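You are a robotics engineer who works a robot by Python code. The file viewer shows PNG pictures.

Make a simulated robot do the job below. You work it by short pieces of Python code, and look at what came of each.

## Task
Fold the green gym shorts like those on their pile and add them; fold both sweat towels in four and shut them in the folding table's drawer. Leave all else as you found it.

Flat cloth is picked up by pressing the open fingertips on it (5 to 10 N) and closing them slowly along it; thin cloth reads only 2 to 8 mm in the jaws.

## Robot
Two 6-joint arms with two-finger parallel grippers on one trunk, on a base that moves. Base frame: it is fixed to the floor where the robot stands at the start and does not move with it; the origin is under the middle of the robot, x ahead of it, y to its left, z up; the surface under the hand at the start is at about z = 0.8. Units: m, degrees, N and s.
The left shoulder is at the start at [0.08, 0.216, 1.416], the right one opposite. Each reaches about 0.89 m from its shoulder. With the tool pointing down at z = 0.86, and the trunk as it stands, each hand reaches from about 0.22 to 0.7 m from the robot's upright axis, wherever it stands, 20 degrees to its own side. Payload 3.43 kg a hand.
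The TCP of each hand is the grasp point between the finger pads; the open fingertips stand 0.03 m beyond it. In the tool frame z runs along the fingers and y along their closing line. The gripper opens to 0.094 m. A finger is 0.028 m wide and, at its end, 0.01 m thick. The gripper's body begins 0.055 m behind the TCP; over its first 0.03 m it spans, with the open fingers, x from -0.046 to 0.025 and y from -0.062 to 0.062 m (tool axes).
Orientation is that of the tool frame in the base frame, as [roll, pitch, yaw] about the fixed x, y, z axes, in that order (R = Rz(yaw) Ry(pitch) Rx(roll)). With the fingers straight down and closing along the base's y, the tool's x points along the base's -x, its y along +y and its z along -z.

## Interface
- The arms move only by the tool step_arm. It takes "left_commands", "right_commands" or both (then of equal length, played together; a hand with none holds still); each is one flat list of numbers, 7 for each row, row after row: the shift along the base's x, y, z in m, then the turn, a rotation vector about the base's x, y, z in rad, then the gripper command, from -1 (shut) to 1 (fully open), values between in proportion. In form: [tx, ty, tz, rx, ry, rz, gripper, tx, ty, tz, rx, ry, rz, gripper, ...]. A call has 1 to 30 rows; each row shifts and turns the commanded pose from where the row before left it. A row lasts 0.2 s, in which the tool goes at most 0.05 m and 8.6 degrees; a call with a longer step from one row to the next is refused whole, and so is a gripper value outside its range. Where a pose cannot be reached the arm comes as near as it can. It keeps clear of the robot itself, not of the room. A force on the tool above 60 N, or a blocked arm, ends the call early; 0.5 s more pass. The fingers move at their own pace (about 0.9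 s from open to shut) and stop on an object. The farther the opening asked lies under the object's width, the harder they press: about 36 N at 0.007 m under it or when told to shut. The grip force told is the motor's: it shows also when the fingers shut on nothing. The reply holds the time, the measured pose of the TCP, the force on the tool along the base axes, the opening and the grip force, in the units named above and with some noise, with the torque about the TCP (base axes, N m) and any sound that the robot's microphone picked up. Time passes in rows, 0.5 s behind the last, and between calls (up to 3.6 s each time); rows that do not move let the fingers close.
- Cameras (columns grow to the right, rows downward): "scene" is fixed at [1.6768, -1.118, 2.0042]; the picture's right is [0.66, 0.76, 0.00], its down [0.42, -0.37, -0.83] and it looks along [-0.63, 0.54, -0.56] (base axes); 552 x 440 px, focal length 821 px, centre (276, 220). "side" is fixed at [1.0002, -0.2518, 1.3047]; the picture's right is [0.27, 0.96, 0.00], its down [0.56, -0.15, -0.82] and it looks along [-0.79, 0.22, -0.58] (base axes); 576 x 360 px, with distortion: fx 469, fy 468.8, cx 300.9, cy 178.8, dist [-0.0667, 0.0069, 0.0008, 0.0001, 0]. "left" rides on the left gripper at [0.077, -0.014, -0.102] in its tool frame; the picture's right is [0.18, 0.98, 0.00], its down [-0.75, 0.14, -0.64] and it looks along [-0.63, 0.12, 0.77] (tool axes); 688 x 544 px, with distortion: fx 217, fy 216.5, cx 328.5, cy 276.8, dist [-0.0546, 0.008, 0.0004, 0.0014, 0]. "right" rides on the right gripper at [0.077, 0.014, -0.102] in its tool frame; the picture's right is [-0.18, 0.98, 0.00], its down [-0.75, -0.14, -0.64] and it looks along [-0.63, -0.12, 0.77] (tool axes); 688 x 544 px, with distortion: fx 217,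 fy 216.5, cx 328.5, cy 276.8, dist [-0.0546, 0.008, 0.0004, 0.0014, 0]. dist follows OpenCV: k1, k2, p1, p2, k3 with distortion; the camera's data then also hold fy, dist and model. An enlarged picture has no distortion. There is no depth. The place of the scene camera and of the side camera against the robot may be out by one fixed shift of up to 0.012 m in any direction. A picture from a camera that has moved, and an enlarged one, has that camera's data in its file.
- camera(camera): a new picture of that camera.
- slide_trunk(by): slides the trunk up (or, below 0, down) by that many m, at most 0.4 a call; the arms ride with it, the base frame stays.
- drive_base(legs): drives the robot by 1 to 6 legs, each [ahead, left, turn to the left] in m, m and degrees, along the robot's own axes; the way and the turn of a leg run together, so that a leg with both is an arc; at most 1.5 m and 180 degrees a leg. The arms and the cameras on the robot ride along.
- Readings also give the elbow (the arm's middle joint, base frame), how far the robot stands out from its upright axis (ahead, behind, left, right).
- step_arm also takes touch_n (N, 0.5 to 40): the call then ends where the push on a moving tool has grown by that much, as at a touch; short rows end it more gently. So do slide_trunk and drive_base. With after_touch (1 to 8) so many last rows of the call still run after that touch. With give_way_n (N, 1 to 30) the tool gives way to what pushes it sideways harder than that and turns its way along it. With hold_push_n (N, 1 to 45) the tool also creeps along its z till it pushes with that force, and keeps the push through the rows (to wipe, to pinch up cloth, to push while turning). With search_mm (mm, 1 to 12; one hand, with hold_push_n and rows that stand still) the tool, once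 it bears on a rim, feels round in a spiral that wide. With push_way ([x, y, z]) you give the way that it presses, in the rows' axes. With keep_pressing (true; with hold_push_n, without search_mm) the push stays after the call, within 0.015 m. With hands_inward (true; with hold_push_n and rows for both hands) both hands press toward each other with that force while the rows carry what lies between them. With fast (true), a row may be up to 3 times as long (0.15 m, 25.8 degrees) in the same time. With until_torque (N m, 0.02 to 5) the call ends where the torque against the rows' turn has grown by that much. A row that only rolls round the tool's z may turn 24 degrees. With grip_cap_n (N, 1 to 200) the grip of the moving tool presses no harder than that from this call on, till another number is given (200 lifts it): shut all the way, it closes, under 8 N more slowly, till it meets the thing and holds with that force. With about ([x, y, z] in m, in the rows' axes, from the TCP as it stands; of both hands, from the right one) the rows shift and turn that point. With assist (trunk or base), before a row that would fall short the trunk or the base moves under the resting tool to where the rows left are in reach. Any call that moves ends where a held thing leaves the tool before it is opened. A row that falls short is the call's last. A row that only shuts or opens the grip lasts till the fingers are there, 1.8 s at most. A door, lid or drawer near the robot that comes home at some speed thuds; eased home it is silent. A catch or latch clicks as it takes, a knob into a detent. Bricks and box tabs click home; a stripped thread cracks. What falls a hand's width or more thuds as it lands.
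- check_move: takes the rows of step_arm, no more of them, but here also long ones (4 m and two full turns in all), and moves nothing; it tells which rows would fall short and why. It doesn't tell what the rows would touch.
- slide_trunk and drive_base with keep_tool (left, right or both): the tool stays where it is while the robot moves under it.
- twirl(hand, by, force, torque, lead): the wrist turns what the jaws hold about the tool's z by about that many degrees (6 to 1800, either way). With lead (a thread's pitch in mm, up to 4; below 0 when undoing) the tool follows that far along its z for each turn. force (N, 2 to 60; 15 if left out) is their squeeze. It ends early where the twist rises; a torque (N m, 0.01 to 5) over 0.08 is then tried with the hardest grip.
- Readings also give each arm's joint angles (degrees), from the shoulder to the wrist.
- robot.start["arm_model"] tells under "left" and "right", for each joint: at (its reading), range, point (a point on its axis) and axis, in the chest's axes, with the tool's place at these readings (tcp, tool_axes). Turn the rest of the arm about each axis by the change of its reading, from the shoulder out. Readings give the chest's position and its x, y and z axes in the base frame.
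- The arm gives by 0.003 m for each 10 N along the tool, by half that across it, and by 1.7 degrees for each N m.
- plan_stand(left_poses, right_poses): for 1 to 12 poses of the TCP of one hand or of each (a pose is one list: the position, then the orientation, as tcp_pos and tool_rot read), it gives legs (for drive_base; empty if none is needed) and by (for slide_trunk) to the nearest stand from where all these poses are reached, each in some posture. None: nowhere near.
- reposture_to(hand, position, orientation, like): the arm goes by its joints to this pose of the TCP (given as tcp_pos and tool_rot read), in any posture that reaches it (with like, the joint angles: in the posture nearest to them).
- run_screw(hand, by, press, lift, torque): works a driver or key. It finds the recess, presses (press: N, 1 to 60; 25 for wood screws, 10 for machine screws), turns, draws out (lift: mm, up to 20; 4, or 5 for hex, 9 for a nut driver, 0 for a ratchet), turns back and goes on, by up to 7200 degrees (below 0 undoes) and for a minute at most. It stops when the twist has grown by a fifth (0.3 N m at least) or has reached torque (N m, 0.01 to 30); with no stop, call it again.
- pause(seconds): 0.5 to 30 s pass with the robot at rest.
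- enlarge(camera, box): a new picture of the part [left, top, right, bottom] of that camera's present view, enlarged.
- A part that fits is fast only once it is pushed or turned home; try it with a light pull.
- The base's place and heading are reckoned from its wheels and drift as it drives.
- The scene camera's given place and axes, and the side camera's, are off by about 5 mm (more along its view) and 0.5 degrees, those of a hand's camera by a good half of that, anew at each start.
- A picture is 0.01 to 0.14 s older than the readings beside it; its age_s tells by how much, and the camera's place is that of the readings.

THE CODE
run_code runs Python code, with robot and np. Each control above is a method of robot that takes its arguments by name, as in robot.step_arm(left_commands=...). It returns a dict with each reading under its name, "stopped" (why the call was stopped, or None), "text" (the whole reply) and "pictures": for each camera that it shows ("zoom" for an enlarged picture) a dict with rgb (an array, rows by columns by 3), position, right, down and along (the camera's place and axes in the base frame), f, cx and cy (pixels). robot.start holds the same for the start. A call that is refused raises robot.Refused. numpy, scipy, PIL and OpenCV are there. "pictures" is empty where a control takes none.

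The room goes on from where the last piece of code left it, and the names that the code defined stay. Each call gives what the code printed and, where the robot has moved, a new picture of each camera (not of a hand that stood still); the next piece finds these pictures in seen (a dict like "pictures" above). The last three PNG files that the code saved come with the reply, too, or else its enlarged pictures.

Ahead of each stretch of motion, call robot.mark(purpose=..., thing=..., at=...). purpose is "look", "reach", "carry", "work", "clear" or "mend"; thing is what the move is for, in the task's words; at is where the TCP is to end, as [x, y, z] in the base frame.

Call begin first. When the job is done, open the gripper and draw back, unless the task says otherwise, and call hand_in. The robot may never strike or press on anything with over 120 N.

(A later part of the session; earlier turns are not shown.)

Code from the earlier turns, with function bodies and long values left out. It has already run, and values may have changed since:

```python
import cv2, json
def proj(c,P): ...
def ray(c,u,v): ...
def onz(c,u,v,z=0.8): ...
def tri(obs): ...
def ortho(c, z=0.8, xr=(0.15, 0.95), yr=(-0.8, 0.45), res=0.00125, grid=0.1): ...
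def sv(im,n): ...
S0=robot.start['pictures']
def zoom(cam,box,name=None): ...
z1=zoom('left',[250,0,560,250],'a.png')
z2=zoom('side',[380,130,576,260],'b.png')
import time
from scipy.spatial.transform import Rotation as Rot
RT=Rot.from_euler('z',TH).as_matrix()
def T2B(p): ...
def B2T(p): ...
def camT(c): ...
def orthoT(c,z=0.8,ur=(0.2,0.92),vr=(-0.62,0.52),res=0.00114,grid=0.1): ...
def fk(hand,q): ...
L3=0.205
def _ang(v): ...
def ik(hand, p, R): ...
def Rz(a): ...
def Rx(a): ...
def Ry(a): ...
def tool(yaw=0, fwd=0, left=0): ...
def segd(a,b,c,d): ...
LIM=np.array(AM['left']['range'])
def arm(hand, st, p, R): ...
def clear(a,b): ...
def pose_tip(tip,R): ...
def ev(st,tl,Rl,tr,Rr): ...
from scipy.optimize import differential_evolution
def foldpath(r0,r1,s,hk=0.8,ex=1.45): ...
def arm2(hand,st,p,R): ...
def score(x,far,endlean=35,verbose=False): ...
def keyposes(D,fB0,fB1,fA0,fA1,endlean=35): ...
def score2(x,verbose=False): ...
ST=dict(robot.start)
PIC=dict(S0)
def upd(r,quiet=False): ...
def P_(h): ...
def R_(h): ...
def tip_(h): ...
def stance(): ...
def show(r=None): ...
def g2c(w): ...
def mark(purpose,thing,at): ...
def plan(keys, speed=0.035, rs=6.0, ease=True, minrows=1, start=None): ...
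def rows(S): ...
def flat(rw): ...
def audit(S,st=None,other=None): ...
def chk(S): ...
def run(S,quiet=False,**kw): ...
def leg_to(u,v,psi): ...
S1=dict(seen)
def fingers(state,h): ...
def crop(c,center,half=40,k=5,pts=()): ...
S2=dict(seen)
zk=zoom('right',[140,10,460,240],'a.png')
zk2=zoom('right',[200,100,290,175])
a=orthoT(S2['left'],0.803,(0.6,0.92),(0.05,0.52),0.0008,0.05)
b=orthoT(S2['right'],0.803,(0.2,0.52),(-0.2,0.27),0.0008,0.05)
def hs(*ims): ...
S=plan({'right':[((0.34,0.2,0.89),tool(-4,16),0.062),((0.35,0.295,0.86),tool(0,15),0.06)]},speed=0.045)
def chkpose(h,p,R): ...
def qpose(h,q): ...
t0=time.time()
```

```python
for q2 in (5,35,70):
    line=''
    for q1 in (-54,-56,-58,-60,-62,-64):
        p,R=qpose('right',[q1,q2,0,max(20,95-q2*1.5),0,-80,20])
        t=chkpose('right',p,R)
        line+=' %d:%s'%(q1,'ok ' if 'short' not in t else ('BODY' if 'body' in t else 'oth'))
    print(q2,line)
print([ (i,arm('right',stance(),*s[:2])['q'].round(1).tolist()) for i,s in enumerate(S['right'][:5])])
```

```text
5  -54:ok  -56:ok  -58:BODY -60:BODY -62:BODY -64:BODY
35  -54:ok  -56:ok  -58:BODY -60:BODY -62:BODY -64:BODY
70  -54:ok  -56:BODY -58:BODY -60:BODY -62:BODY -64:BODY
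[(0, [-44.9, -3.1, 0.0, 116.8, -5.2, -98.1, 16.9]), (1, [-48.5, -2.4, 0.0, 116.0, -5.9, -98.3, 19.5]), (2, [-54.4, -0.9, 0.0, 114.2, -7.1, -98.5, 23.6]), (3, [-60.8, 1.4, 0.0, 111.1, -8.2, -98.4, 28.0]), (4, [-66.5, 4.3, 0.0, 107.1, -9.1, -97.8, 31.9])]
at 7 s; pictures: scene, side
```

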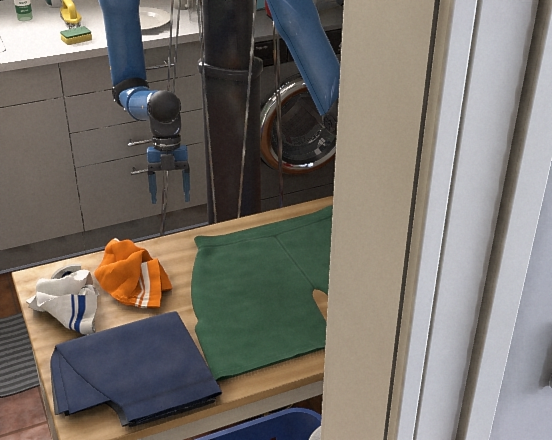

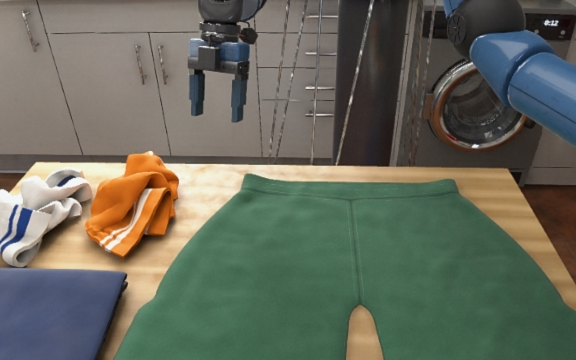

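```python
from scipy.optimize import least_squares
from scipy.ndimage import map_coordinates, gaussian_filter1d
def woodscore(rgb):
    hsv=cv2.cvtColor(cv2.GaussianBlur(rgb,(0,0),0.7).astype(np.float32)/255,cv2.COLOR_RGB2HSV)
    H,Sa,V=hsv[...,0],hsv[...,1],hsv[...,2]
    return ((H>27)&(H<50)&(Sa>0.25)&(Sa<0.7)&(V>0.42))
def edgepts(cT,tb,rng=0.035):
    # cT camera in the (approximate) table frame; tb=(z,un,uf,vl,vr); returns [(edge,u,v)]
    z,un,uf,vl,vr=tb; W=woodscore(cT['rgb']).astype(np.float32); H,Wd=W.shape; out=[]; cp=cT['position']
    g=cT['rgb'].astype(np.float32)
    E={'n':(cp[0]>un+0.01,lambda s:np.array([un,vr+(vl-vr)*s,z]),np.array([-1,0,0.])),'f':(cp[0]<uf-0.01,lambda s:np.array([uf,vr+(vl-vr)*s,z]),np.array([1,0,0.])),
       'l':(cp[1]<vl-0.01,lambda s:np.array([un+(uf-un)*s,vl,z]),np.array([0,1,0.])),'r':(cp[1]>vr+0.01,lambda s:np.array([un+(uf-un)*s,vr,z]),np.array([0,-1,0.]))}
    for e,(okk,f,n) in E.items():
        if not okk: continue
        for s in np.linspace(0.04,0.96,32):
            d=np.arange(-rng,rng,0.0005); Pp=f(s)+d[:,None]*n; uv=proj(cT,Pp)
            dd=Pp[0]-cp
            if np.isnan(uv).any() or dd@cT['along']/np.linalg.norm(dd)<0.5 or uv[:,0].min()<2 or uv[:,0].max()>Wd-3 or uv[:,1].min()<2 or uv[:,1].max()>H-3: continue
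            w=map_coordinates(W,[uv[:,1],uv[:,0]],order=1)>0.5
            if not w.any() or w[-12:].any(): continue
            k=np.where(w)[0][-1]
            if k<14 or not w[k-12:k].all(): continue
            col=np.stack([map_coordinates(g[...,c],[uv[:,1],uv[:,0]],order=1) for c in range(3)],1)
            o=col[min(k+10,len(col)-1)]
            if o[2]>o[0]+8 or o[1]>o[0]+12: continue
            gr=np.linalg.norm(gaussian_filter1d(col,1.5,axis=0,order=1),axis=1); a=max(0,k-6); k=a+gr[a:k+7].argmax()
            out.append((e,uv[k,0],uv[k,1]))
    return out
TB0=(0.8,0.268,0.855,0.44,-0.505)
OBS=[]; tiles=[]
for nm,Sx,od in(('S0',S0,0),('S1',S1,1),('S2',S2,1)):
    for cam in('left','right')+(('side','scene') if nm=='S1' else ()):
        c=Sx[cam]; ep=edgepts(camT(c),TB0); OBS.append((cam,od,c,ep))
        im=c['rgb'].copy()
        for e,u,v in ep: cv2.circle(im,(int(round(u)),int(round(v))),2,(255,0,255),-1)
        tiles.append(cv2.resize(im,(516,408))); print(nm,cam,{e:sum(x[0]==e for x in ep) for e in 'nflr'})
sv(np.vstack([np.hstack(tiles[:4]),np.hstack(tiles[4:8])]),'a.png')
```

```text
S0 left {'n': 6, 'f': 10, 'l': 10, 'r': 0}
S0 right {'n': 0, 'f': 16, 'l': 2, 'r': 2}
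S1 left {'n': 12, 'f': 10, 'l': 0, 'r': 5}
S1 right {'n': 0, 'f': 3, 'l': 0, 'r': 14}
S1 side {'n': 12, 'f': 0, 'l': 11, 'r': 1}
S1 scene {'n': 25, 'f': 0, 'l': 0, 'r': 0}
S2 left {'n': 0, 'f': 9, 'l': 4, 'r': 0}
S2 right {'n': 0, 'f': 13, 'l': 1, 'r': 6}
at 7 s; pictures: none, as the robot has not moved
```

```python
print(PIC.keys())
RT0=RT.copy()
# landmark observations: name -> [(cam,odom index,camera dict,u,v)]
LM={'crotch':[('right',0,S0['right'],511.5,203.5),('side',0,S0['side'],360.5,304.5),('left',1,S1['left'],563,231),('right',1,S2['right'],525,254),('scene',0,S0['scene'],316,289.5)],
    'seam':[('left',0,S0['left'],218,129),('side',0,S0['side'],352,199.5),('right',1,S2['right'],574,130),('scene',0,S1['scene'],275,236.5)]}
CORN=[('nl','left',0,z1,607,386),('nl','side',0,z2,365,107),('nr','side',0,S0['side'],36,163),('nr','scene',0,S0['scene'],12,273),('nr','left',1,S1['left'],59,260)]
# fingertips (centre of the tip face) seen in fixed cameras
FT=[]
def addft(cam,od,c,state,h,offs):
    uv=proj(c,np.array(fingers(state,h)))
    for P,q,o in zip(fingers(state,h),uv,offs):
        if o is not None: FT.append((cam,od,c,P,q+np.array(o)/3.0))
addft('side',0,S0['side'],robot.start,'left',[(-11,8),(-15,6)])
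addft('side',0,S0['side'],robot.start,'right',[(-5,12),(0,12)])
addft('scene',0,S0['scene'],robot.start,'left',[(-20,1),None])
p1={'left_tcp_pos':T2B((0.4116,-0.0985,0.9455)),'left_tool_rot':[180,0,180-59.5],'left_gripper_width':0.094,'right_tcp_pos':T2B((0.2129,-0.4826,0.9699)),'right_tool_rot':[180,0,180-59.6],'right_gripper_width':0.094}
addft('side',1,S1['side'],p1,'left',[(-16,-2),(-21,-2)])
addft('side',1,S1['side'],p1,'right',[(0,2),(3,-2)])
addft('scene',1,S1['scene'],p1,'left',[(-37,-4),(-36,-3)])
CI={'left':0,'right':1,'side':2,'scene':3}
def fixcam(c,name,ce,od):
    # mount error ce (6, in the camera's own axes), odometry error od (dx,dy,dth: reported -> true, base frame)
    A=np.array([c['right'],c['down'],c['along']]).T
    pos=c['position']+A@ce[:3]; A=A@Rot.from_rotvec(ce[3:]).as_matrix()
    if name in('left','right'):
        Ro=Rz(np.degrees(od[2])); pos=Ro@pos+np.r_[od[:2],0]; A=Ro@A
    d=dict(c); d.update(position=pos,right=A[:,0],down=A[:,1],along=A[:,2]); return d
def rays(c,uv):
    uv=np.array(uv,float).reshape(-1,1,2); K=np.array([[c['f'],0,c['cx']],[0,c.get('fy',c['f']),c['cy']],[0,0,1]])
    q=cv2.undistortPointsIter(uv,K,np.array(c.get('dist',np.zeros(5)),float),None,None,(3,100,1e-9))[:,0]
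    d=q[:,:1]*c['right']+q[:,1:]*c['down']+c['along']; return d/np.linalg.norm(d,axis=1,keepdims=True)
def unpack(x): return x[:6],x[6:30].reshape(4,6),np.vstack([np.zeros(3),x[30:33]]),x[33:].reshape(-1,3)
def resid(x,parts=False):
    tb,ce,od,lm=unpack(x); z,th,un,uf,vl,vr=tb; Rt=Rz(th); R=[];names=[]
    for cam,o,c,ep in OBS:
        cc=fixcam(c,cam,ce[CI[cam]],od[o]); d=rays(cc,[e[1:] for e in ep])@Rt; p=cc['position']@Rt; r=[]
        for (e,_,_),dd in zip(ep,d):
            p0,ax={'n':((un,0,z),(0,1,0)),'f':((uf,0,z),(0,1,0)),'l':((0,vl,z),(1,0,0)),'r':((0,vr,z),(1,0,0))}[e]
            n=np.cross(np.array(p0)-p,ax); r.append(dd@n/np.linalg.norm(n)*c['f']/1.5)
        R.append(np.array(r)); names.append('edge '+cam+str(o))
    for i,(k,L) in enumerate(LM.items()):
        for cam,o,c,u,v in L: R.append((proj(fixcam(c,cam,ce[CI[cam]],od[o]),lm[i])-(u,v))/0.8); names.append(k+cam)
    for k,cam,o,c,u,v in CORN:
        P=Rt@np.array([un,vl if k=='nl' else vr,z]); R.append((proj(fixcam(c,cam,ce[CI[cam]],od[o]),P)-(u,v))/(1.2*max(1,c['f']/S0[cam]['f']))); names.append(k+cam)
    for cam,o,c,P,q in FT:
        Pt=Rz(np.degrees(od[o][2]))@P+np.r_[od[o][:2],0]; R.append((proj(fixcam(c,cam,ce[CI[cam]],od[0]),Pt)-q)/1.0); names.append('ft'+cam+str(o))
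    pr=np.array([[0.002]*3+[0.004]*3]*2+[[0.008]*3+[0.008]*3]*2); R.append((ce/pr).ravel()); names.append('prior')
    if parts: return list(zip(names,R))
    return np.concatenate(R)
x0=np.r_[0.8,-16.8,0.268,0.855,0.44,-0.505,np.zeros(27),T2B((0.61,0.115,0.805)),T2B((0.385,0.115,0.805))]
fit=least_squares(resid,x0,loss='soft_l1',x_scale=np.r_[0.01,1,np.ones(len(x0)-2)*0.01])
tb,CE,od,lm=unpack(fit.x); print(tb.round(4)); print(CE.round(4)); print(od[1],np.degrees(od[1][2])); print((lm@Rz(tb[1])).round(4))
for n,r in resid(fit.x,True): print(n,np.round(np.median(np.abs(r)),1),np.round(np.abs(r).max(),1),end=' | ')
```

```text
dict_keys(['scene', 'right', 'left', 'side'])
[  0.7985 -17.2272   0.2603   0.8591   0.4475  -0.5072]
[[-0.0007  0.0001 -0.0039  0.0001  0.0006 -0.0021]
 [ 0.0022 -0.0011 -0.0036  0.0017  0.0048  0.0049]
 [-0.0003 -0.0057 -0.0089 -0.0031  0.0059  0.0051]
 [ 0.0013 -0.0041  0.0022 -0.0025  0.0079 -0.0033]]
[-0.00329494  0.00299252 -0.0278269 ] -1.5943639411698922
[[0.6115 0.128  0.8045]
 [0.3833 0.127  0.8067]]
edge left0 0.2 6.8 | edge right0 0.3 5.4 | edge left1 0.2 0.4 | edge right1 0.6 3.0 | edge side1 0.1 1.8 | edge scene1 0.2 2.0 | edge left1 0.1 4.7 | edge right1 0.2 1.2 | crotchright 0.6 1.0 | crotchside 1.1 1.5 | crotchleft 0.3 0.4 | crotchright 0.3 0.5 | crotchscene 0.8 1.1 | seamleft 0.2 0.2 | seamside 1.5 1.7 | seamright 0.2 0.3 | seamscene 0.7 0.9 | nlleft 0.4 0.6 | nlside 0.2 0.5 | nrside 0.3 0.7 | nrscene 0.6 0.6 | nrleft 0.9 1.3 | ftside0 0.5 0.7 | ftside0 0.3 0.3 | ftside0 1.3 2.1 | ftside0 0.9 1.0 | ftscene0 0.4 0.7 | ftside1 0.8 1.1 | ftside1 1.2 1.2 | ftside1 1.3 1.6 | ftside1 0.6 0.8 | ftscene1 0.4 0.6 | ftscene1 0.3 0.3 | prior 0.5 2.0 |
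at 7 s; pictures: none, as the robot has not moved
```

```python
ZT,THT,UN,UF,VL,VR=tb; RTT=Rz(THT); TB0=(ZT,UN,UF,VL,VR)
def setod(o):
    global OD,RT,T0
    OD=np.array(o,float); RT=Rz(-np.degrees(OD[2]))@RTT; T0=-Rz(-np.degrees(OD[2]))@np.r_[OD[:2],0]
setod(od[1])
def T2B(p): return RT@np.array(p,float)+T0
def B2T(p): return RT.T@(np.array(p,float)-T0)
def F_(h): return RT.T@np.array(ST[h+'_wrist_force'])
def stance():
    x,y,hd=ST['robot x, y, heading']; p=B2T((x,y,0)); return (p[0],p[1],hd+np.degrees(OD[2])-THT,ST['chest position'][2])
def show(r=None):
    if r is not None:
        if r.get('stopped'): print('STOPPED:',r['stopped'])
        known=('time','left_','right_','trunk travel','robot x','stands out','chest')
        ex=[l for l in r['text'].split('\n') if not l.startswith(known)]
        if ex: print(' | '.join(ex))
    for h in('left','right'):
        print(' ',h,'tip',tip_(h).round(4),'z',R_(h)[:,2].round(2),'w',ST[h+'_gripper_width'],'gF',ST[h+'_finger_force'],'F',F_(h).round(1),'q',np.round(ST[h+'_joint angles']))
    print('  stance',np.round(stance(),3),'t',ST['time'])
def cT(name,c,o=None):
    d=fixcam(c,name,CE[CI[name]],OD if o is None else o)
    for k in('position','right','down','along'): d[k]=RTT.T@d[k]
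    return d
def cam(name): return cT(name,robot.camera(camera=name)['pictures'][name])
def zm(name,box,fn=None): return cT(name,zoom(name,box,fn))
def top(c,z=0.803,ur=(0.2,0.92),vr=(-0.62,0.52),res=0.00114,grid=0.1): return ortho(c,z,ur,vr,res,grid)
LIMB=LIM.copy(); LIMB[0]=[-55,107]; LIM=LIMB
C0={k:cT(k,S0[k],np.zeros(3)) for k in S0}; C1={k:cT(k,S1[k]) for k in S1}; C2={k:cT(k,S2[k]) for k in S2}
show()
sv(hs(top(C2['left'],0.803,(0.6,0.92),(0.05,0.52),0.0008,0.05),top(C0['left'],0.806,(0.24,0.56),(0.0,0.47),0.0008,0.05)),'a.png')
sv(top(C1['scene'],0.805),'b.png')
```

```text
left tip [0.7636 0.3918 0.8601] z [ 0.21 -0.   -0.98] w 0.061 gF 0.1 F [-0.9 -1.1  0.5] q [ 63.  31.   0.  59.   4. -79. -21.]
  right tip [ 0.294  -0.1133  0.9199] z [ 0.27 -0.09 -0.96] w 0.069 gF 0.0 F [ 0.1 -2.3  0.5] q [-44.  -3.   0. 117.  -5. -98.  16.]
  stance [  0.      0.112 -43.967   1.416] t 6.9
at 7 s; pictures: a.png, b.png
```

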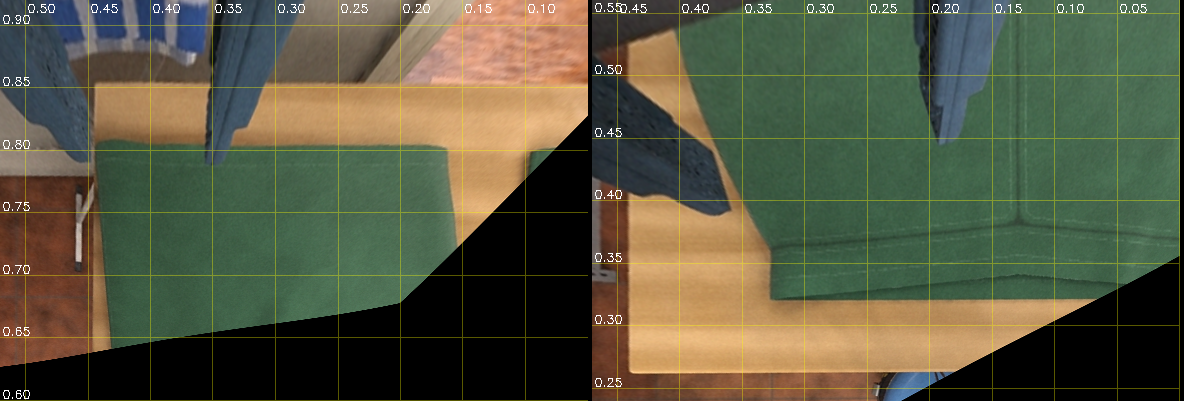

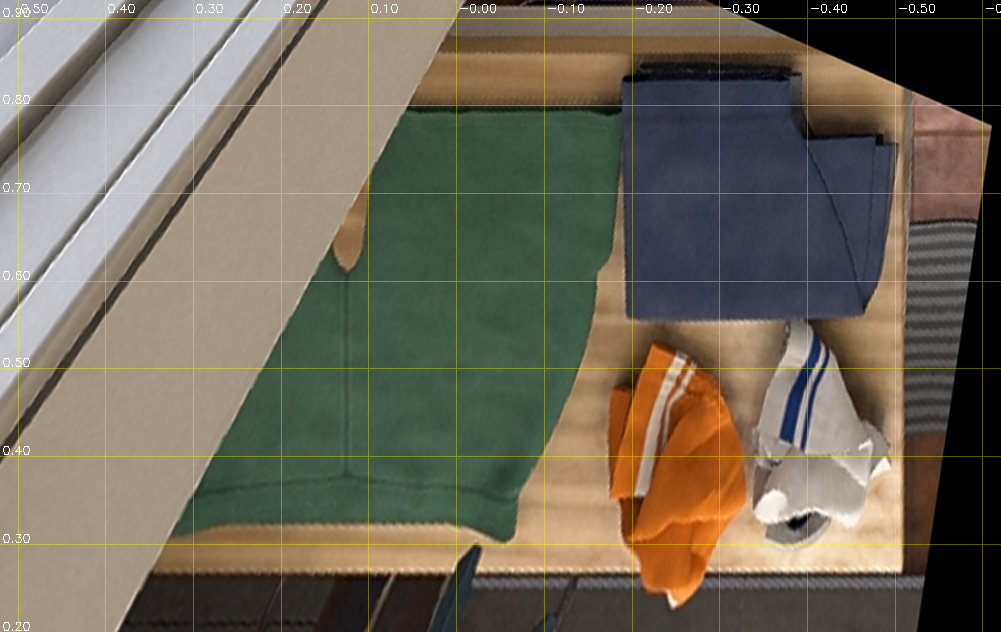

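```python
VC=0.128; UA=0.345; UB=0.765; rA=0.198-0.055; rB=0.312-0.055
def legd(u,v):
    return np.hypot(max(0.278-u,0,u-0.325),max(0.385-v,0,v-0.432))
def foldkeys(x):
    u0,v0,psi,hh,a,b,fB0,fB1,fB2,fA0,fA1,fA2,lm_=x
    zA=0.805+0.9*np.sqrt(max(rA**2-a*a,1e-4)); zB=0.805+0.9*np.sqrt(max(rB**2-b*b,1e-4))
    ang=np.degrees(np.arctan2(b-a,UB-UA)); dpsi=-2*ang
    st1=(u0,v0,psi,hh)
    A1=np.array([UA,VC+a,zA]);B1=np.array([UB,VC+b,zB]);A2=np.array([UA,VC-a,zA]);B2=np.array([UB,VC-b,zB])
    Rr=Rz(dpsi); o=A2+Rr@(np.array([u0,v0,zA])-A1); st2=(o[0],o[1],psi+dpsi,hh)
    y1=ang*0.7
    K=[(st1,(UB,0.44-0.025,0.80),tool(0,fB0),(UA,0.326-0.025,0.80),tool(0,fA0)),
       (st1,((UB),(0.415+B1[1])/2+0.01,(0.8+zB)/2),tool(y1/2,(fB0+fB1)/2,lm_/2),(UA,(0.30+A1[1])/2,(0.8+zA)/2),tool(y1/2,fA0*0.3+fA1*0.7,lm_/2)),
       (st1,B1,tool(y1,fB1,lm_),A1,tool(y1,fA1,lm_)),
       (st2,(UB,VC-rB-0.005,0.82),tool(0,fB2,30),(UA,VC-rA-0.005,0.82),tool(0,fA2,30))]
    return K,st1,st2
def score3(x,verbose=False):
    K,st1,st2=foldkeys(x); worst=1e9
    for st,tb_,RB,ta,RA in K:
        pB=pose_tip(tb_,RB);pA=pose_tip(ta,RA)
        a=arm('left',st,pB,RB);b=arm('right',st,pA,RA)
        if a is None or b is None:
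            ex=0
            for hn,p,R in(('left',pB,RB),('right',pA,RA)):
                sh=Rz(st[2])@np.array([0.08,0.216*(1 if hn=='left' else -1),0])+[st[0],st[1],st[3]]
                ex=max(ex,np.linalg.norm(p-L3*R[:,2]-sh)-0.683)
            worst=min(worst,-0.1-ex);continue
        mg=min(a['mg'].min(),b['mg'].min(),(a['q'][3]-2)/3); c=clear(a,b)
        if verbose: print(np.round(st,2),a['q'].round(),b['q'].round(),round(c,3),a['el'].round(2),b['el'].round(2))
        worst=min(worst,mg/120,c,min(a['el'][2],b['el'][2])-0.92)
    ld=min(legd(st1[0]+(st2[0]-st1[0])*t,st1[1]+(st2[1]-st1[1])*t) for t in np.linspace(0,1,6))
    if verbose: print('leg',ld,'st2',np.round(st2,3))
    worst=min(worst,0.05+3*(ld-0.335),0.05+2*(0.08-max(st1[0],st2[0])))
    return -(worst-0.0012*(abs(x[6])+abs(x[9]))-0.0002*(abs(x[8])+abs(x[11])))
B=[(-0.12,0.08),(0.0,0.6),(-50,20),(1.2,1.5),(0.03,0.12),(0.03,0.22),(-5,35),(-10,40),(-10,40),(-20,35),(-25,40),(-25,40),(0,30)]
t0=time.time()
r=differential_evolution(score3,B,maxiter=70,popsize=7,seed=1,polish=False)
print(r.x.round(2),r.fun,time.time()-t0); score3(r.x,True); XB=r.x
```

```text
[ 0.02  0.18 -9.47  1.28  0.12  0.22 -1.21 12.68 39.87 -8.56  3.38  8.61 29.61] 0.03746426774313198 21.624033451080322
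[ 0.02  0.18 -9.47  1.28] [ 12.  59.   0.  21.  -0. -81.  -3.] [ -57.   20.    0.   91.    7. -117.   50.] 0.042 [0.46 0.4  1.13] [0.17 0.07 0.95]
[ 0.02  0.18 -9.47  1.28] [  4.  48.   0.  53. -16. -97.   6.] [ -51.    9.    0.  112.   13. -112.   43.] 0.042 [0.43 0.36 1.07] [0.13 0.02 0.93]
[ 0.02  0.18 -9.47  1.28] [  -5.   50.    0.   56.  -33. -103.   12.] [ -41.    3.    0.  123.   27. -108.   36.] 0.043 [0.43 0.3  1.08] [ 0.11 -0.01  0.92]
[  0.02   0.09 -35.15   1.28] [-13.  47.   0.  34. -49. -76.  47.] [ -34.    1.    0.  115.   31. -104.   12.] 0.05 [0.41 0.   1.06] [ 0.01 -0.13  0.92]
leg 0.3271065451463838 st2 [  0.025   0.09  -35.15    1.281]
at 7 s; pictures: none, as the robot has not moved
```

```python
def score4(x,verbose=False):
    s=score3(x,verbose)
    return s-0.0012*(abs(x[6])+abs(x[9]))+0.0005*abs(x[6])+0.0008*abs(x[9])
B=[(-0.1,0.08),(0.1,0.55),(-40,15),(1.25,1.5),(0.05,0.13),(0.05,0.2),(0,30),(0,45),(0,45),(-15,25),(-25,40),(-25,40),(0,30)]
RES=[]
for seed in (1,2,3):
    t0=time.time()
    r=differential_evolution(score4,B,maxiter=160,popsize=6,seed=seed,polish=False,tol=1e-3,mutation=(0.4,0.9),recombination=0.9)
    print(r.x.round(3),round(r.fun,3),round(time.time()-t0)); score3(r.x,True); RES.append(r.x)
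```

```text
[  0.079   0.122  10.772   1.331   0.128   0.14    9.011   1.462  44.282 -13.574   1.801   8.646  28.014] -0.009 42
[ 0.08  0.12 10.77  1.33] [ -5.  57.   0.  15.   1. -63.  -7.] [ -51.   12.    0.   93.   13. -111.   66.] 0.052 [0.44 0.38 1.16] [0.25 0.02 0.98]
[ 0.08  0.12 10.77  1.33] [-16.  53.   0.  42. -14. -90.   4.] [ -51.   -1.    0.  114.    9. -102.   64.] 0.035 [0.43 0.32 1.14] [ 0.21 -0.05  0.97]
[ 0.08  0.12 10.77  1.33] [-27.  73.   0.  15. -27. -94.  17.] [-46. -12.   0. 127.  14. -90.  59.] 0.129 [0.46 0.25 1.26] [ 0.17 -0.11  0.97]
[ 0.07 -0.12  7.41  1.33] [-42.  51.   0.  15. -59. -53.  54.] [-47. -20.   0. 125.  10. -75.  57.] 0.034 [ 0.37 -0.06  1.13] [ 0.13 -0.39  0.98]
leg 0.3299179413622846 st2 [ 0.071 -0.117  7.409  1.331]
[  0.066   0.133   6.458   1.328   0.13    0.099   7.313   1.807  37.284 -14.406   2.049   7.311  28.211] -0.005 43
[0.07 0.13 6.46 1.33] [ -1.  57.   0.  15.   1. -65.  -6.] [ -51.   14.    0.   90.   13. -111.   62.] 0.054 [0.44 0.39 1.16] [0.24 0.03 0.99]
[0.07 0.13 6.46 1.33] [-14.  52.   0.  44. -14. -93.   4.] [ -51.    1.    0.  112.   10. -102.   62.] 0.031 [0.43 0.32 1.14] [ 0.19 -0.04  0.97]
[0.07 0.13 6.46 1.33] [-27.  72.   0.  20. -28. -98.  15.] [-47. -11.   0. 126.  13. -90.  60.] 0.122 [0.45 0.23 1.25] [ 0.15 -0.1   0.97]
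[ 0.09 -0.17 14.83  1.33] [-44.  53.   0.  14. -52. -55.  46.] [-51. -18.   0. 124.   5. -75.  68.] 0.029 [ 0.38 -0.09  1.14] [ 0.19 -0.43  0.97]
leg 0.32929486619717224 st2 [ 0.087 -0.166 14.832  1.328]
[  0.059   0.139   5.663   1.331   0.129   0.107   8.669   6.011  43.577 -13.597   5.132  10.937  29.965] -0.006 44
[0.06 0.14 5.66 1.33] [ -1.  56.   0.  16.   1. -64.  -5.] [ -51.   14.    0.   90.   12. -111.   61.] 0.053 [0.44 0.39 1.16] [0.23 0.04 0.99]
[0.06 0.14 5.66 1.33] [-14.  50.   0.  47. -16. -92.   5.] [ -51.   -1.    0.  113.    8. -100.   60.] 0.032 [0.42 0.32 1.13] [ 0.18 -0.04  0.97]
[0.06 0.14 5.66 1.33] [ -27.   66.    0.   32.  -31. -100.   13.] [-47. -13.   0. 126.  13. -86.  58.] 0.102 [0.44 0.24 1.22] [ 0.13 -0.1   0.97]
[ 0.07 -0.15 11.59  1.33] [-43.  51.   0.  14. -59. -51.  52.] [-51. -19.   0. 124.   3. -73.  66.] 0.032 [ 0.37 -0.08  1.13] [ 0.16 -0.42  0.98]
leg 0.32920991116708376 st2 [ 0.073 -0.147 11.592  1.331]
at 7 s; pictures: none, as the robot has not moved
```

```python
def legd(u,v):
    return min(np.hypot(max(0.278-u,0,u-0.325),max(0.385-v,0,v-0.432)),np.hypot(max(0.278-u,0,u-0.325),max(v+0.445,0,-0.492-v)))
def score5(x,verbose=False):
    K,st1,st2=foldkeys(x); worst=1e9
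    for st,tb_,RB,ta,RA in K:
        pB=pose_tip(tb_,RB);pA=pose_tip(ta,RA)
        a=arm('right',st,pB,RB);b=arm('left',st,pA,RA)
        if a is None or b is None:
            ex=0
            for hn,p,R in(('right',pB,RB),('left',pA,RA)):
                sh=Rz(st[2])@np.array([0.08,0.216*(1 if hn=='left' else -1),0])+[st[0],st[1],st[3]]
                ex=max(ex,np.linalg.norm(p-L3*R[:,2]-sh)-0.683)
            worst=min(worst,-0.1-ex);continue
        mg=min(a['mg'].min(),b['mg'].min(),(a['q'][3]-2)/3); c=clear(a,b)
        if verbose: print(np.round(st,2),'R',a['q'].round(),'L',b['q'].round(),round(c,3),a['el'].round(2),b['el'].round(2))
        worst=min(worst,mg/120,c,min(a['el'][2],b['el'][2])-0.92)
    ld=min(legd(st1[0]+(st2[0]-st1[0])*t,st1[1]+(st2[1]-st1[1])*t) for t in np.linspace(0,1,6))
    if verbose: print('leg',ld,'st2',np.round(st2,3))
    worst=min(worst,0.05+3*(ld-0.335),0.05+2*(0.09-max(st1[0],st2[0])))
    return -(worst-0.0005*abs(x[6])-0.0008*abs(x[9])-0.0002*(abs(x[8])+abs(x[11])))
B=[(-0.1,0.1),(-0.1,0.4),(-10,60),(1.22,1.5),(0.05,0.13),(0.05,0.22),(0,35),(0,45),(0,45),(-20,25),(-25,40),(-25,40),(0,30)]
RES=[]
for seed in (1,2,3):
    t0=time.time()
    r=differential_evolution(score5,B,maxiter=160,popsize=6,seed=seed,polish=False,tol=1e-3,mutation=(0.4,0.9),recombination=0.9)
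    print(r.x.round(3),round(r.fun,3),round(time.time()-t0)); score5(r.x,True); RES.append(r.x)
```

```text
[ -0.015   0.217  27.673   1.336   0.13    0.22   34.796   3.147  22.35   -0.001   1.438 -24.989   0.003] 0.016 44
[-0.02  0.22 27.67  1.34] R [ -9.  53.   0.  14. -30. -43.  55.] L [ -48.   10.    0.   95.    0. -106.   20.] 0.027 [0.41 0.25 1.15] [0.05 0.41 0.99]
[-0.02  0.22 27.67  1.34] R [ -4.  52.   0.  34.  -9. -69.  29.] L [ -51.   12.    0.   99.   -0. -109.   27.] 0.013 [0.42 0.22 1.14] [0.06 0.4  0.99]
[-0.02  0.22 27.67  1.34] R [  2.  68.   0.  15.  -1. -80.  17.] L [ -54.   14.    0.  101.   -1. -114.   34.] 0.078 [0.47 0.21 1.23] [0.07 0.39 0.99]
[-0.    0.11  3.48  1.34] R [ 17.  54.   0.  15.  39. -58. -25.] L [ -54.   48.    0.   28.    2. -114.   57.] 0.029 [ 0.4  -0.18  1.15] [0.25 0.1  1.12]
leg 0.338106750809458 st2 [-0.001  0.108  3.482  1.336]
[  0.012   0.095  44.078   1.342   0.13    0.22   34.967  30.656  10.413  -0.016  -0.383 -24.993   9.874] 0.033 42
[ 0.01  0.1  44.08  1.34] R [ -1.  52.   0.  15. -34. -47.  65.] L [ -45.   12.    0.   92.    0. -104.    1.] 0.056 [0.43 0.22 1.15] [0.03 0.3  0.99]
[ 0.01  0.1  44.08  1.34] R [  3.  35.   0.  60. -17. -66.  41.] L [ -50.   13.    0.   95.   -5. -110.    9.] 0.005 [0.4  0.15 1.07] [0.04 0.29 1.  ]
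[ 0.01  0.1  44.08  1.34] R [  9.  30.   0.  80.  -5. -79.  29.] L [ -55.   16.    0.   96.  -10. -116.   16.] 0.004 [0.4  0.12 1.05] [0.05 0.28 1.  ]
[-0.03 -0.01 19.89  1.34] R [ 26.  55.   0.  16.  34. -66. -16.] L [ -56.   44.    0.   34.   -7. -116.   42.] 0.068 [ 0.44 -0.22  1.16] [0.2  0.05 1.11]
leg 0.39362209164583606 st2 [-0.026 -0.014 19.888  1.342]
[  0.1    -0.026  59.986   1.37    0.13    0.22   30.861  19.631   0.08    0.01   19.978 -24.986   3.858] 0.031 43
[ 0.1  -0.03 59.99  1.37] R [  4.  51.   0.  14. -33. -52.  74.] L [-39.  10.   0.  89.   0. -99. -21.] 0.112 [0.49 0.19 1.17] [0.05 0.19 1.02]
[ 0.1  -0.03 59.99  1.37] R [  7.  35.   0.  58. -18. -75.  51.] L [-41.   0.   0. 105.   2. -91. -15.] 0.123 [0.47 0.12 1.09] [-0.01  0.16  1.01]
[ 0.1  -0.03 59.99  1.37] R [ 13.  31.   0.  78.  -9. -91.  37.] L [-46.  -4.   0. 113.  -2. -90.  -7.] 0.125 [0.48 0.09 1.08] [-0.03  0.15  1.01]
[ 0.   -0.16 35.79  1.37] R [ 32.  41.   0.  38.  31. -78.  -2.] L [ -56.   32.    0.   50.  -18. -116.   24.] 0.075 [ 0.46 -0.27  1.12] [ 0.15 -0.02  1.08]
leg 0.39439304102713635 st2 [ 0.005 -0.161 35.792  1.37 ]
at 7 s; pictures: none, as the robot has not moved
```

```python
def pairscore(st,far,tB,RB,tA,RA,verbose=False):
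    near='left' if far=='right' else 'right'
    pB=pose_tip(tB,RB);pA=pose_tip(tA,RA)
    a=arm(far,st,pB,RB);b=arm(near,st,pA,RA)
    if a is None or b is None:
        ex=0
        for hn,p,R in((far,pB,RB),(near,pA,RA)):
            sh=Rz(st[2])@np.array([0.08,0.216*(1 if hn=='left' else -1),0])+[st[0],st[1],st[3]]
            ex=max(ex,np.linalg.norm(p-L3*R[:,2]-sh)-0.683)
        if verbose: print('unreach',ex)
        return -0.1-ex
    mg=min(a['mg'].min(),b['mg'].min(),(a['q'][3]-2)/3); c=clear(a,b); ld=legd(st[0],st[1])
    if verbose: print(np.round(st,3),'far',a['q'].round(),'near',b['q'].round(),'clear',round(c,3),'leg',round(ld,3),a['el'].round(2),b['el'].round(2))
    return min(mg/120,c,min(a['el'][2],b['el'][2])-0.9,0.05+3*(ld-0.335),0.05+2*(0.10-st[0]))
for far in('left','right'):
    for name,tB,tA,lf,pen in(('start',(UB,0.415,0.80),(0.35,0.30,0.80),0,0.0012),('end',(UB,VC-rB,0.82),(0.35,VC-rA,0.82),25,0.0003)):
        f=lambda x,v=False:-(pairscore(x[:4],far,tB,tool(0,x[4],lf),tA,tool(0,x[5],lf),v)-pen*(0.7*abs(x[4])+abs(x[5])))
        r=differential_evolution(f,[(-0.12,0.12),(-0.45,0.6),(-70,70),(1.2,1.5),(-10,40),(-25,40)],maxiter=120,popsize=10,seed=1,polish=False,tol=1e-3)
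        print(far,name,r.x[4:].round(1),round(-r.fun,3),end=' '); f(r.x,True)
```

```text
left start [28.4  0. ] 0.113 [ -0.045   0.6   -49.541   1.343] far [ 21.  35.   0.  51. -15. -61.  33.] near [-39.  27.   0.  69.   0. -96. -11.] clear 0.143 leg 0.364 [0.38 0.57 1.07] [0.04 0.36 1.04]
left end [34.2 16.9] 0.092 [  0.073   0.097 -40.91    1.367] far [ -9.  38.   0.  40. -43. -75.  53.] near [-42. -10.   0. 111.  24. -82.   6.] clear 0.104 leg 0.353 [0.44 0.02 1.1 ] [-0.04 -0.12  1.  ]
right start [16.4  0.5] 0.076 [ 0.08   0.024 56.952  1.341] far [  9.  46.   0.  35. -13. -70.  52.] near [ -44.   10.    0.   95.    0. -104.  -13.] clear 0.09 leg 0.412 [0.49 0.19 1.12] [0.04 0.23 0.99]
right end [32.  -0.1] 0.123 [-0.084 -0.45  53.862  1.285] far [ 23.  41.   0.  49.   3. -50.  37.] near [-39.  40.   0.  58. -24. -91. -16.] clear 0.129 leg 0.362 [ 0.37 -0.38  1.04] [ 0.04 -0.19  1.03]
at 7 s; pictures: none, as the robot has not moved
```

```python
def ride(st,a,b):
    ang=np.degrees(np.arctan2(b-a,UB-UA)); Rr=Rz(-2*ang)
    o=np.array([UA,VC-a,0])+Rr@(np.array([st[0],st[1],0])-np.array([UA,VC+a,0]))
    return (o[0],o[1],st[2]-2*ang,st[3]),ang
def sc6(x,far,mode,v=False):
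    st1=tuple(x[:4]); du,dv,dp,a,b,fB0,fB1,fB2,fA0,fA1,fA2,lm_,le=x[4:]
    if mode=='keep': b=a*1.5 if a>0 else a*1.5
    zA=0.805+0.88*np.sqrt(max(rA**2-a*a,1e-4)); zB=0.805+0.88*np.sqrt(max(rB**2-b*b,1e-4))
    sh=lambda s:(s[0]+du,s[1]+dv,s[2]+dp,s[3])
    _,ang=ride(st1,a,b); y1=ang*0.7
    P1=((UB,VC+b,zB),tool(y1,fB1,lm_),(UA,VC+a,zA),tool(y1,fA1,lm_))
    P2=((UB,VC-b,zB),Rz(-2*ang)@P1[1],(UA,VC-a,zA),Rz(-2*ang)@P1[3])
    L=[(st1,((UB,0.415,0.80),tool(0,fB0),(UA,0.30,0.80),tool(0,fA0))),(st1,P1)]
    if mode=='keep': s2=sh(st1); L.append((s2,P1))
    elif mode=='ride-keep': s1=ride(st1,a,b)[0]; s2=sh(s1); L+= [(s1,P2),(s2,P2)]
    else: s1=sh(st1); s2=ride(s1,a,b)[0]; L+=[(s1,P1),(s2,P2)]
    L.append((s2,((UB,VC-rB,0.82),tool(0,fB2,le),(UA,VC-rA,0.82),tool(0,fA2,le))))
    w=min(pairscore(s,far,*P,v) for s,P in L)
    for (s,_),(t,_) in zip(L,L[1:]): w=min(w,0.05+3*(legd((s[0]+t[0])/2,(s[1]+t[1])/2)-0.335))
    return -(w-0.0005*abs(fB0)-0.0009*abs(fA0)-0.0002*(abs(fB2)+abs(fA2))+0.0005*le)
def job(far,mode,seed=1):
    B=[(-0.1,0.1),(0.1,0.65) if far=='left' else (-0.1,0.3),(-60,10) if far=='left' else (0,65),(1.25,1.45),(-0.15,0.15),(-0.45,0.0),(-40,40),(-0.1,0.13) if mode=='keep' else (0.03,0.13),(0.03,0.22),(0,35),(0,45),(0,45),(-15,20),(-25,40),(-25,40),(0,30),(10,35)]
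    return differential_evolution(sc6,B,args=(far,mode),maxiter=170,popsize=5,seed=seed,polish=False,tol=1e-3,mutation=(0.4,0.9),recombination=0.9)
RES={}
for far,mode in(('left','keep'),('right','keep')):
    t0=time.time(); r=job(far,mode); RES[far,mode]=r.x; print(far,mode,r.x.round(2),round(-r.fun,3),round(time.time()-t0)); sc6(r.x,far,mode,True)
```

```text
left keep [  0.02   0.18   1.26   1.32   0.04  -0.38  13.65   0.13   0.11  12.38  15.39  42.3   -2.02 -16.09  11.15  29.74  33.32] 0.021 49
[0.023 0.182 1.262 1.325] far [  0.  57.   0.  16.   0. -60.  -2.] near [ -52.   10.    0.   98.    2. -109.   54.] clear 0.066 leg 0.326 [0.42 0.41 1.16] [0.17 0.05 0.97]
[0.023 0.182 1.262 1.325] far [-19.  58.   0.  36. -33. -90.  18.] near [ -29.    3.    0.  109.   36. -112.   34.] clear 0.072 leg 0.326 [0.41 0.3  1.17] [ 0.16 -0.    0.97]
[ 0.061 -0.202 14.913  1.325] far [  1.  64.   0.  24. -27. -68.  -8.] near [-52.  42.   0.  49.  29. -75.  53.] clear 0.027 leg 0.326 [0.41 0.12 1.2 ] [ 0.3  -0.14  1.08]
[ 0.061 -0.202 14.913  1.325] far [-41.  52.   0.  14. -59. -50.  46.] near [-52. -13.   0. 119.   2. -71.  70.] clear 0.023 leg 0.326 [ 0.36 -0.11  1.13] [ 0.18 -0.43  0.96]
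right keep [  0.09  -0.06  64.63   1.33  -0.05  -0.14 -32.17   0.07   0.1   24.79  44.95   0.02   0.09  39.76   7.32   0.01  10.11] 0.054 53
[ 0.094 -0.061 64.63   1.327] far [  9.  51.   0.  25. -23. -63.  63.] near [ -39.   17.    0.   88.    0. -105.  -25.] clear 0.108 leg 0.426 [0.5  0.17 1.13] [0.06 0.16 0.99]
[ 0.094 -0.061 64.63   1.327] far [ 18.  18.   0. 114. -30. -96.  31.] near [-47.  -8.   0. 130.   9. -83. -12.] clear 0.102 leg 0.426 [0.42 0.03 0.99] [-0.08  0.1   0.96]
[ 0.047 -0.196 32.459  1.327] far [-24.  66.   0.  25. -38. -66.  61.] near [  6. -12.   0. 133.  22. -87. -30.] clear 0.212 leg 0.339 [ 0.42 -0.05  1.21] [-0.03  0.    0.96]
[ 0.047 -0.196 32.459  1.327] far [ 15.  35.   0.  61.  10. -93.  18.] near [ -47.   -3.    0.  115.  -12. -107.   10.] clear 0.137 leg 0.339 [ 0.46 -0.26  1.05] [0.02 0.02 0.96]
at 7 s; pictures: none, as the robot has not moved
```

```python
for far,mode in(('left','keep-ride'),('right','ride-keep')):
    t0=time.time(); r=job(far,mode); RES[far,mode]=r.x; print(far,mode,r.x.round(2),round(-r.fun,3),round(time.time()-t0)); sc6(r.x,far,mode,True)
```

```text
left keep-ride [ -0.06   0.52 -48.34   1.31  -0.02  -0.16   0.81   0.13   0.2    4.36  22.94  44.99   0.01  20.4   15.77  27.65  22.7 ] 0.07 66
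[ -0.058   0.522 -48.34    1.305] far [ 30.  53.   0.  28.  -1. -77.  18.] near [ -46.   26.    0.   77.    0. -103.   -2.] clear 0.138 leg 0.348 [0.45 0.51 1.12] [0.03 0.31 1.  ]
[ -0.058   0.522 -48.34    1.305] far [ 12.  63.   0.  28. -35. -91.  36.] near [ -27.   21.    0.   89.   34. -100.  -13.] clear 0.188 leg 0.348 [0.43 0.4  1.17] [-0.02  0.26  0.98]
[ -0.079   0.362 -47.527   1.305] far [ 24.  46.   0.  62. -35. -97.  16.] near [-46.  18.   0.  93.  29. -92.   3.] clear 0.073 leg 0.358 [0.4  0.34 1.08] [-0.03  0.15  0.97]
[ -0.026   0.228 -65.427   1.305] far [ 24.  46.   0.  62. -35. -97.  16.] near [-46.  18.   0.  93.  29. -92.   3.] clear 0.073 leg 0.343 [0.42 0.06 1.08] [-0.05  0.02  0.97]
[ -0.026   0.228 -65.427   1.305] far [ 18.  47.   0.  28. -51. -65.  57.] near [-46.  24.   0.  79.  26. -95. -12.] clear 0.073 leg 0.343 [0.4  0.03 1.09] [-0.02  0.    0.99]
right ride-keep [  0.08  -0.01  61.87   1.35  -0.05  -0.08 -16.83   0.13   0.18  21.44  36.83  13.45   0.    39.95   0.27   0.05  34.94] 0.09 56
[ 0.082 -0.009 61.869  1.348] far [ 11.  45.   0.  33. -18. -66.  57.] near [ -44.   13.    0.   89.    0. -102.  -18.] clear 0.093 leg 0.44 [0.49 0.18 1.12] [0.04 0.2  1.  ]
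[ 0.082 -0.009 61.869  1.348] far [ 15.  22.   0.  99. -24. -91.  35.] near [-45. -12.   0. 118.   9. -67. -13.] clear 0.117 leg 0.44 [0.42 0.08 1.03] [-0.11  0.15  0.99]
[ 0.026 -0.199 48.212  1.348] far [ 15.  22.   0.  99. -24. -91.  35.] near [-45. -12.   0. 118.   9. -67. -13.] clear 0.117 leg 0.352 [ 0.38 -0.19  1.03] [-0.12  0.    0.99]
[-0.028 -0.277 31.381  1.348] far [ -8.  48.   0.  53. -27. -76.  49.] near [-16. -12.   0. 118.  16. -69. -25.] clear 0.198 leg 0.349 [ 0.38 -0.23  1.13] [-0.11 -0.06  0.99]
[-0.028 -0.277 31.381  1.348] far [ 15.  44.   0.  33.  34. -57.   6.] near [ -45.   11.    0.   87.  -35. -105.    6.] clear 0.119 leg 0.349 [ 0.42 -0.34  1.11] [ 0.03 -0.08  1.  ]
at 7 s; pictures: none, as the robot has not moved
```

```python
def job2(mode,seed=1):
    rid=mode=='ride'
    B=[(-0.12,0.05),(0.3,0.65),(-75,-35),(1.25,1.45),(-1e-6,1e-6) if rid else (-0.15,0.15),(-1e-6,0) if rid else (-0.45,0.0),(-1e-6,1e-6) if rid else (-30,30),(-0.1,0.13) if mode=='keep' else (0.03,0.13),(0.03,0.21),(0,25),(0,45),(0,45),(-15,15),(-25,40),(-25,40),(0,30),(10,35)]
    return differential_evolution(sc6,B,args=('left','keep-ride' if rid else mode),maxiter=170,popsize=5,seed=seed,polish=False,tol=1e-3,mutation=(0.4,0.9),recombination=0.9)
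for mode in('ride','keep'):
    t0=time.time(); r=job2(mode); RES['c',mode]=r.x; print(mode,r.x.round(3),round(-r.fun,3),round(time.time()-t0)); sc6(r.x,'left','keep-ride' if mode=='ride' else mode,True)
```

```text
ride [ -0.055   0.393 -35.002   1.281  -0.     -0.      0.      0.13    0.167   0.604  13.073  44.946   0.014  13.608   5.48    6.173  10.023] 0.03 57
[ -0.055   0.393 -35.002   1.281] far [ 25.  62.   0.  15.  -0. -76.  10.] near [ -51.   21.    0.   89.   -0. -111.   16.] clear 0.117 leg 0.333 [0.47 0.47 1.14] [0.05 0.22 0.96]
[ -0.055   0.393 -35.002   1.281] far [  11.   58.    0.   55.  -12. -103.   23.] near [ -43.   14.    0.  110.    5. -110.    8.] clear 0.101 leg 0.333 [0.43 0.39 1.12] [0.01 0.19 0.94]
[ -0.055   0.393 -35.002   1.281] far [  11.   58.    0.   55.  -12. -103.   23.] near [ -43.   14.    0.  110.    5. -110.    8.] clear 0.101 leg 0.333 [0.43 0.39 1.12] [0.01 0.19 0.94]
[ -0.025   0.201 -45.125   1.281] far [  11.   58.    0.   55.  -12. -103.   23.] near [ -43.   14.    0.  110.    5. -110.    8.] clear 0.101 leg 0.355 [0.45 0.11 1.12] [ 0.   -0.01  0.94]
[ -0.025   0.201 -45.125   1.281] far [ -2.  57.   0.  15. -48. -55.  66.] near [ -39.   18.    0.   98.   11. -111.   -1.] clear 0.04 leg 0.355 [0.4  0.06 1.12] [ 0.02 -0.02  0.95]
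keep [ -0.07    0.383 -35.071   1.28    0.053  -0.144 -16.1    -0.03    0.156   3.672  43.002  44.893  -0.013  29.296   4.097  15.987  10.013] 0.023 49
[ -0.07    0.383 -35.071   1.28 ] far [ 26.  62.   0.  15.  -1. -73.   9.] near [ -51.   24.    0.   85.    0. -109.   16.] clear 0.107 leg 0.348 [0.45 0.46 1.14] [0.05 0.21 0.96]
[ -0.07    0.383 -35.071   1.28 ] far [ -9.  76.   0.  15. -41. -69.  44.] near [ -17.   13.    0.  120.   23. -106.   -1.] clear 0.158 leg 0.348 [0.38 0.26 1.23] [-0.02  0.12  0.94]
[ -0.016   0.24  -51.171   1.28 ] far [ 17.  34.   0. 100. -33. -99.  11.] near [ -51.   11.    0.  122.   13. -103.   12.] clear 0.03 leg 0.328 [0.39 0.18 1.  ] [-0.03  0.04  0.93]
[ -0.016   0.24  -51.171   1.28 ] far [  1.  58.   0.  15. -48. -56.  68.] near [ -39.   22.    0.   92.   11. -111.   -7.] clear 0.045 leg 0.328 [0.41 0.06 1.12] [0.03 0.01 0.96]
at 7 s; pictures: none, as the robot has not moved
```

```python
B=[(-0.12,0.05),(0.35,0.62),(-65,-35),(1.25,1.42),(-0.15,0.15),(-0.4,0.0),(-20,20),(0.07,0.108),(0.12,0.185),(0,15),(0,30),(0,30),(-10,10),(-10,25),(-10,25),(0,20),(14,18)]
for seed in(1,2):
    r=differential_evolution(sc6,B,args=('left','keep-ride'),maxiter=150,popsize=5,seed=seed,polish=False,tol=1e-3,mutation=(0.4,0.9),recombination=0.9)
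    RES[seed]=r.x; print(r.x.round(3),round(-r.fun,3)); sc6(r.x,'left','keep-ride',True)
```

```text
[ -0.074   0.428 -37.278   1.294   0.02   -0.103  -5.247   0.108   0.16    7.572  18.429  29.876  -0.003  16.667   6.427  19.991  14.285] 0.054
[ -0.074   0.428 -37.278   1.294] far [ 25.  57.   0.  23.  -2. -72.  13.] near [ -48.   24.    0.   83.    0. -107.   11.] clear 0.11 leg 0.352 [0.44 0.48 1.13] [0.04 0.24 0.98]
[ -0.074   0.428 -37.278   1.294] far [  6.  71.   0.  23. -27. -89.  32.] near [ -30.   17.    0.  106.   24. -108.    1.] clear 0.166 leg 0.352 [0.42 0.37 1.21] [-0.    0.19  0.96]
[ -0.054   0.325 -42.525   1.294] far [  20.   48.    0.   70.  -27. -107.   14.] near [ -48.   17.    0.  106.   20. -104.   11.] clear 0.058 leg 0.338 [0.42 0.32 1.08] [-0.    0.13  0.96]
[ -0.021   0.204 -56.6     1.294] far [  20.   48.    0.   70.  -27. -107.   14.] near [ -48.   17.    0.  106.   20. -104.   11.] clear 0.058 leg 0.349 [0.44 0.08 1.08] [-0.02 -0.    0.96]
[ -0.021   0.204 -56.6     1.294] far [ 12.  55.   0.  23. -33. -68.  50.] near [ -46.   23.    0.   87.   16. -105.   -5.] clear 0.058 leg 0.349 [0.43 0.03 1.12] [ 0.01 -0.01  0.97]
[ -0.068   0.422 -36.145   1.302   0.02   -0.138   0.912   0.108   0.183   7.249  16.145  29.976   0.036  16.475   3.378  19.944  16.03 ] 0.055
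[ -0.068   0.422 -36.145   1.302] far [ 24.  56.   0.  23.  -2. -72.  13.] near [ -48.   22.    0.   84.   -0. -107.   12.] clear 0.112 leg 0.346 [0.44 0.48 1.13] [0.04 0.24 0.98]
[ -0.068   0.422 -36.145   1.302] far [  7.  68.   0.  24. -25. -90.  33.] near [ -29.   16.    0.  106.   24. -108.   -1.] clear 0.17 leg 0.346 [0.43 0.38 1.2 ] [0.   0.19 0.96]
[ -0.048   0.283 -35.233   1.302] far [  17.   47.    0.   66.  -25. -105.   14.] near [ -48.   13.    0.  110.   18. -103.   16.] clear 0.061 leg 0.342 [0.42 0.32 1.08] [0.01 0.09 0.96]
[ -0.007   0.201 -55.572   1.302] far [  17.   47.    0.   66.  -25. -105.   14.] near [ -48.   13.    0.  110.   18. -103.   16.] clear 0.061 leg 0.34 [0.44 0.08 1.08] [-0.02 -0.    0.96]
[ -0.007   0.201 -55.572   1.302] far [ 10.  55.   0.  23. -34. -69.  52.] near [ -44.   22.    0.   87.   17. -108.   -5.] clear 0.059 leg 0.34 [0.44 0.03 1.12] [ 0.02 -0.02  0.98]
at 7 s; pictures: none, as the robot has not moved
```

```python
zkT=cT('right',zk); print('right leg foot',onz(zkT,205,230,0).round(3),onz(zkT,218,250,0).round(3))
st1=(-0.068,0.422,-36.1,1.30); s=stance()
def carry(st_from,st_to,p,R):
    Rr=Rz(st_to[2]-st_from[2]); return Rr@(np.array(p)-[st_from[0],st_from[1],st_from[3]])+[st_to[0],st_to[1],st_to[3]],Rr@R
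tA,RA=carry(st1,s,(0.345,0.298,0.85),tool(0,8)); print(tA)
S=plan({'right':[(tA,RA,0.06)]}); audit(S); chk(S)
for t in np.linspace(0,1,5):
    st=tuple(np.array(s)*(1-t)+np.array(st1)*t); st=st[:3]+(1.30,)
    ta,Ra=carry(s,st,tA,RA); pairscore(st,'left',tip_('left'),R_('left'),ta,Ra,True)
```

```text
right leg foot [ 0.283 -0.474  0.   ] [ 0.316 -0.476  0.   ]
[ 0.39248519 -0.06732568  0.9655    ]
rows 5 unreach [] margin (5.6, 'right', 5, 'joint', 4) clear (0.212, 5) elbow z 1.05 max dq 6
check: every row is in reach
[  0.      0.112 -43.967   1.3  ] far [ 64.  33.   0.  77.   4. -99. -20.] near [ -48.   19.    0.   98.   -2. -109.   12.] clear 0.213 leg 0.389 [0.42 0.29 1.02] [ 0.06 -0.09  0.97]
[ -0.017   0.19  -42.      1.3  ] far [ 52.  33.   0.  78.   2. -99. -11.] near [ -48.   19.    0.   98.   -2. -109.   12.] clear 0.181 leg 0.354 [0.41 0.34 1.01] [ 0.05 -0.01  0.97]
[ -0.034   0.267 -40.034   1.3  ] far [ 41.  35.   0.  74.   0. -97.  -2.] near [ -48.   19.    0.   98.   -2. -109.   12.] clear 0.144 leg 0.333 [0.4  0.39 1.02] [0.04 0.07 0.97]
[ -0.051   0.345 -38.067   1.3  ] far [ 31.  39.   0.  66.  -1. -93.   6.] near [ -48.   19.    0.   98.   -2. -109.   12.] clear 0.11 leg 0.331 [0.4  0.43 1.04] [0.03 0.15 0.97]
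[ -0.068   0.422 -36.1     1.3  ] far [ 21.  48.   0.  50.  -3. -86.  13.] near [ -48.   19.    0.   98.   -2. -109.   12.] clear 0.085 leg 0.346 [0.41 0.47 1.08] [0.02 0.23 0.97]
at 7 s; pictures: scene, side
```

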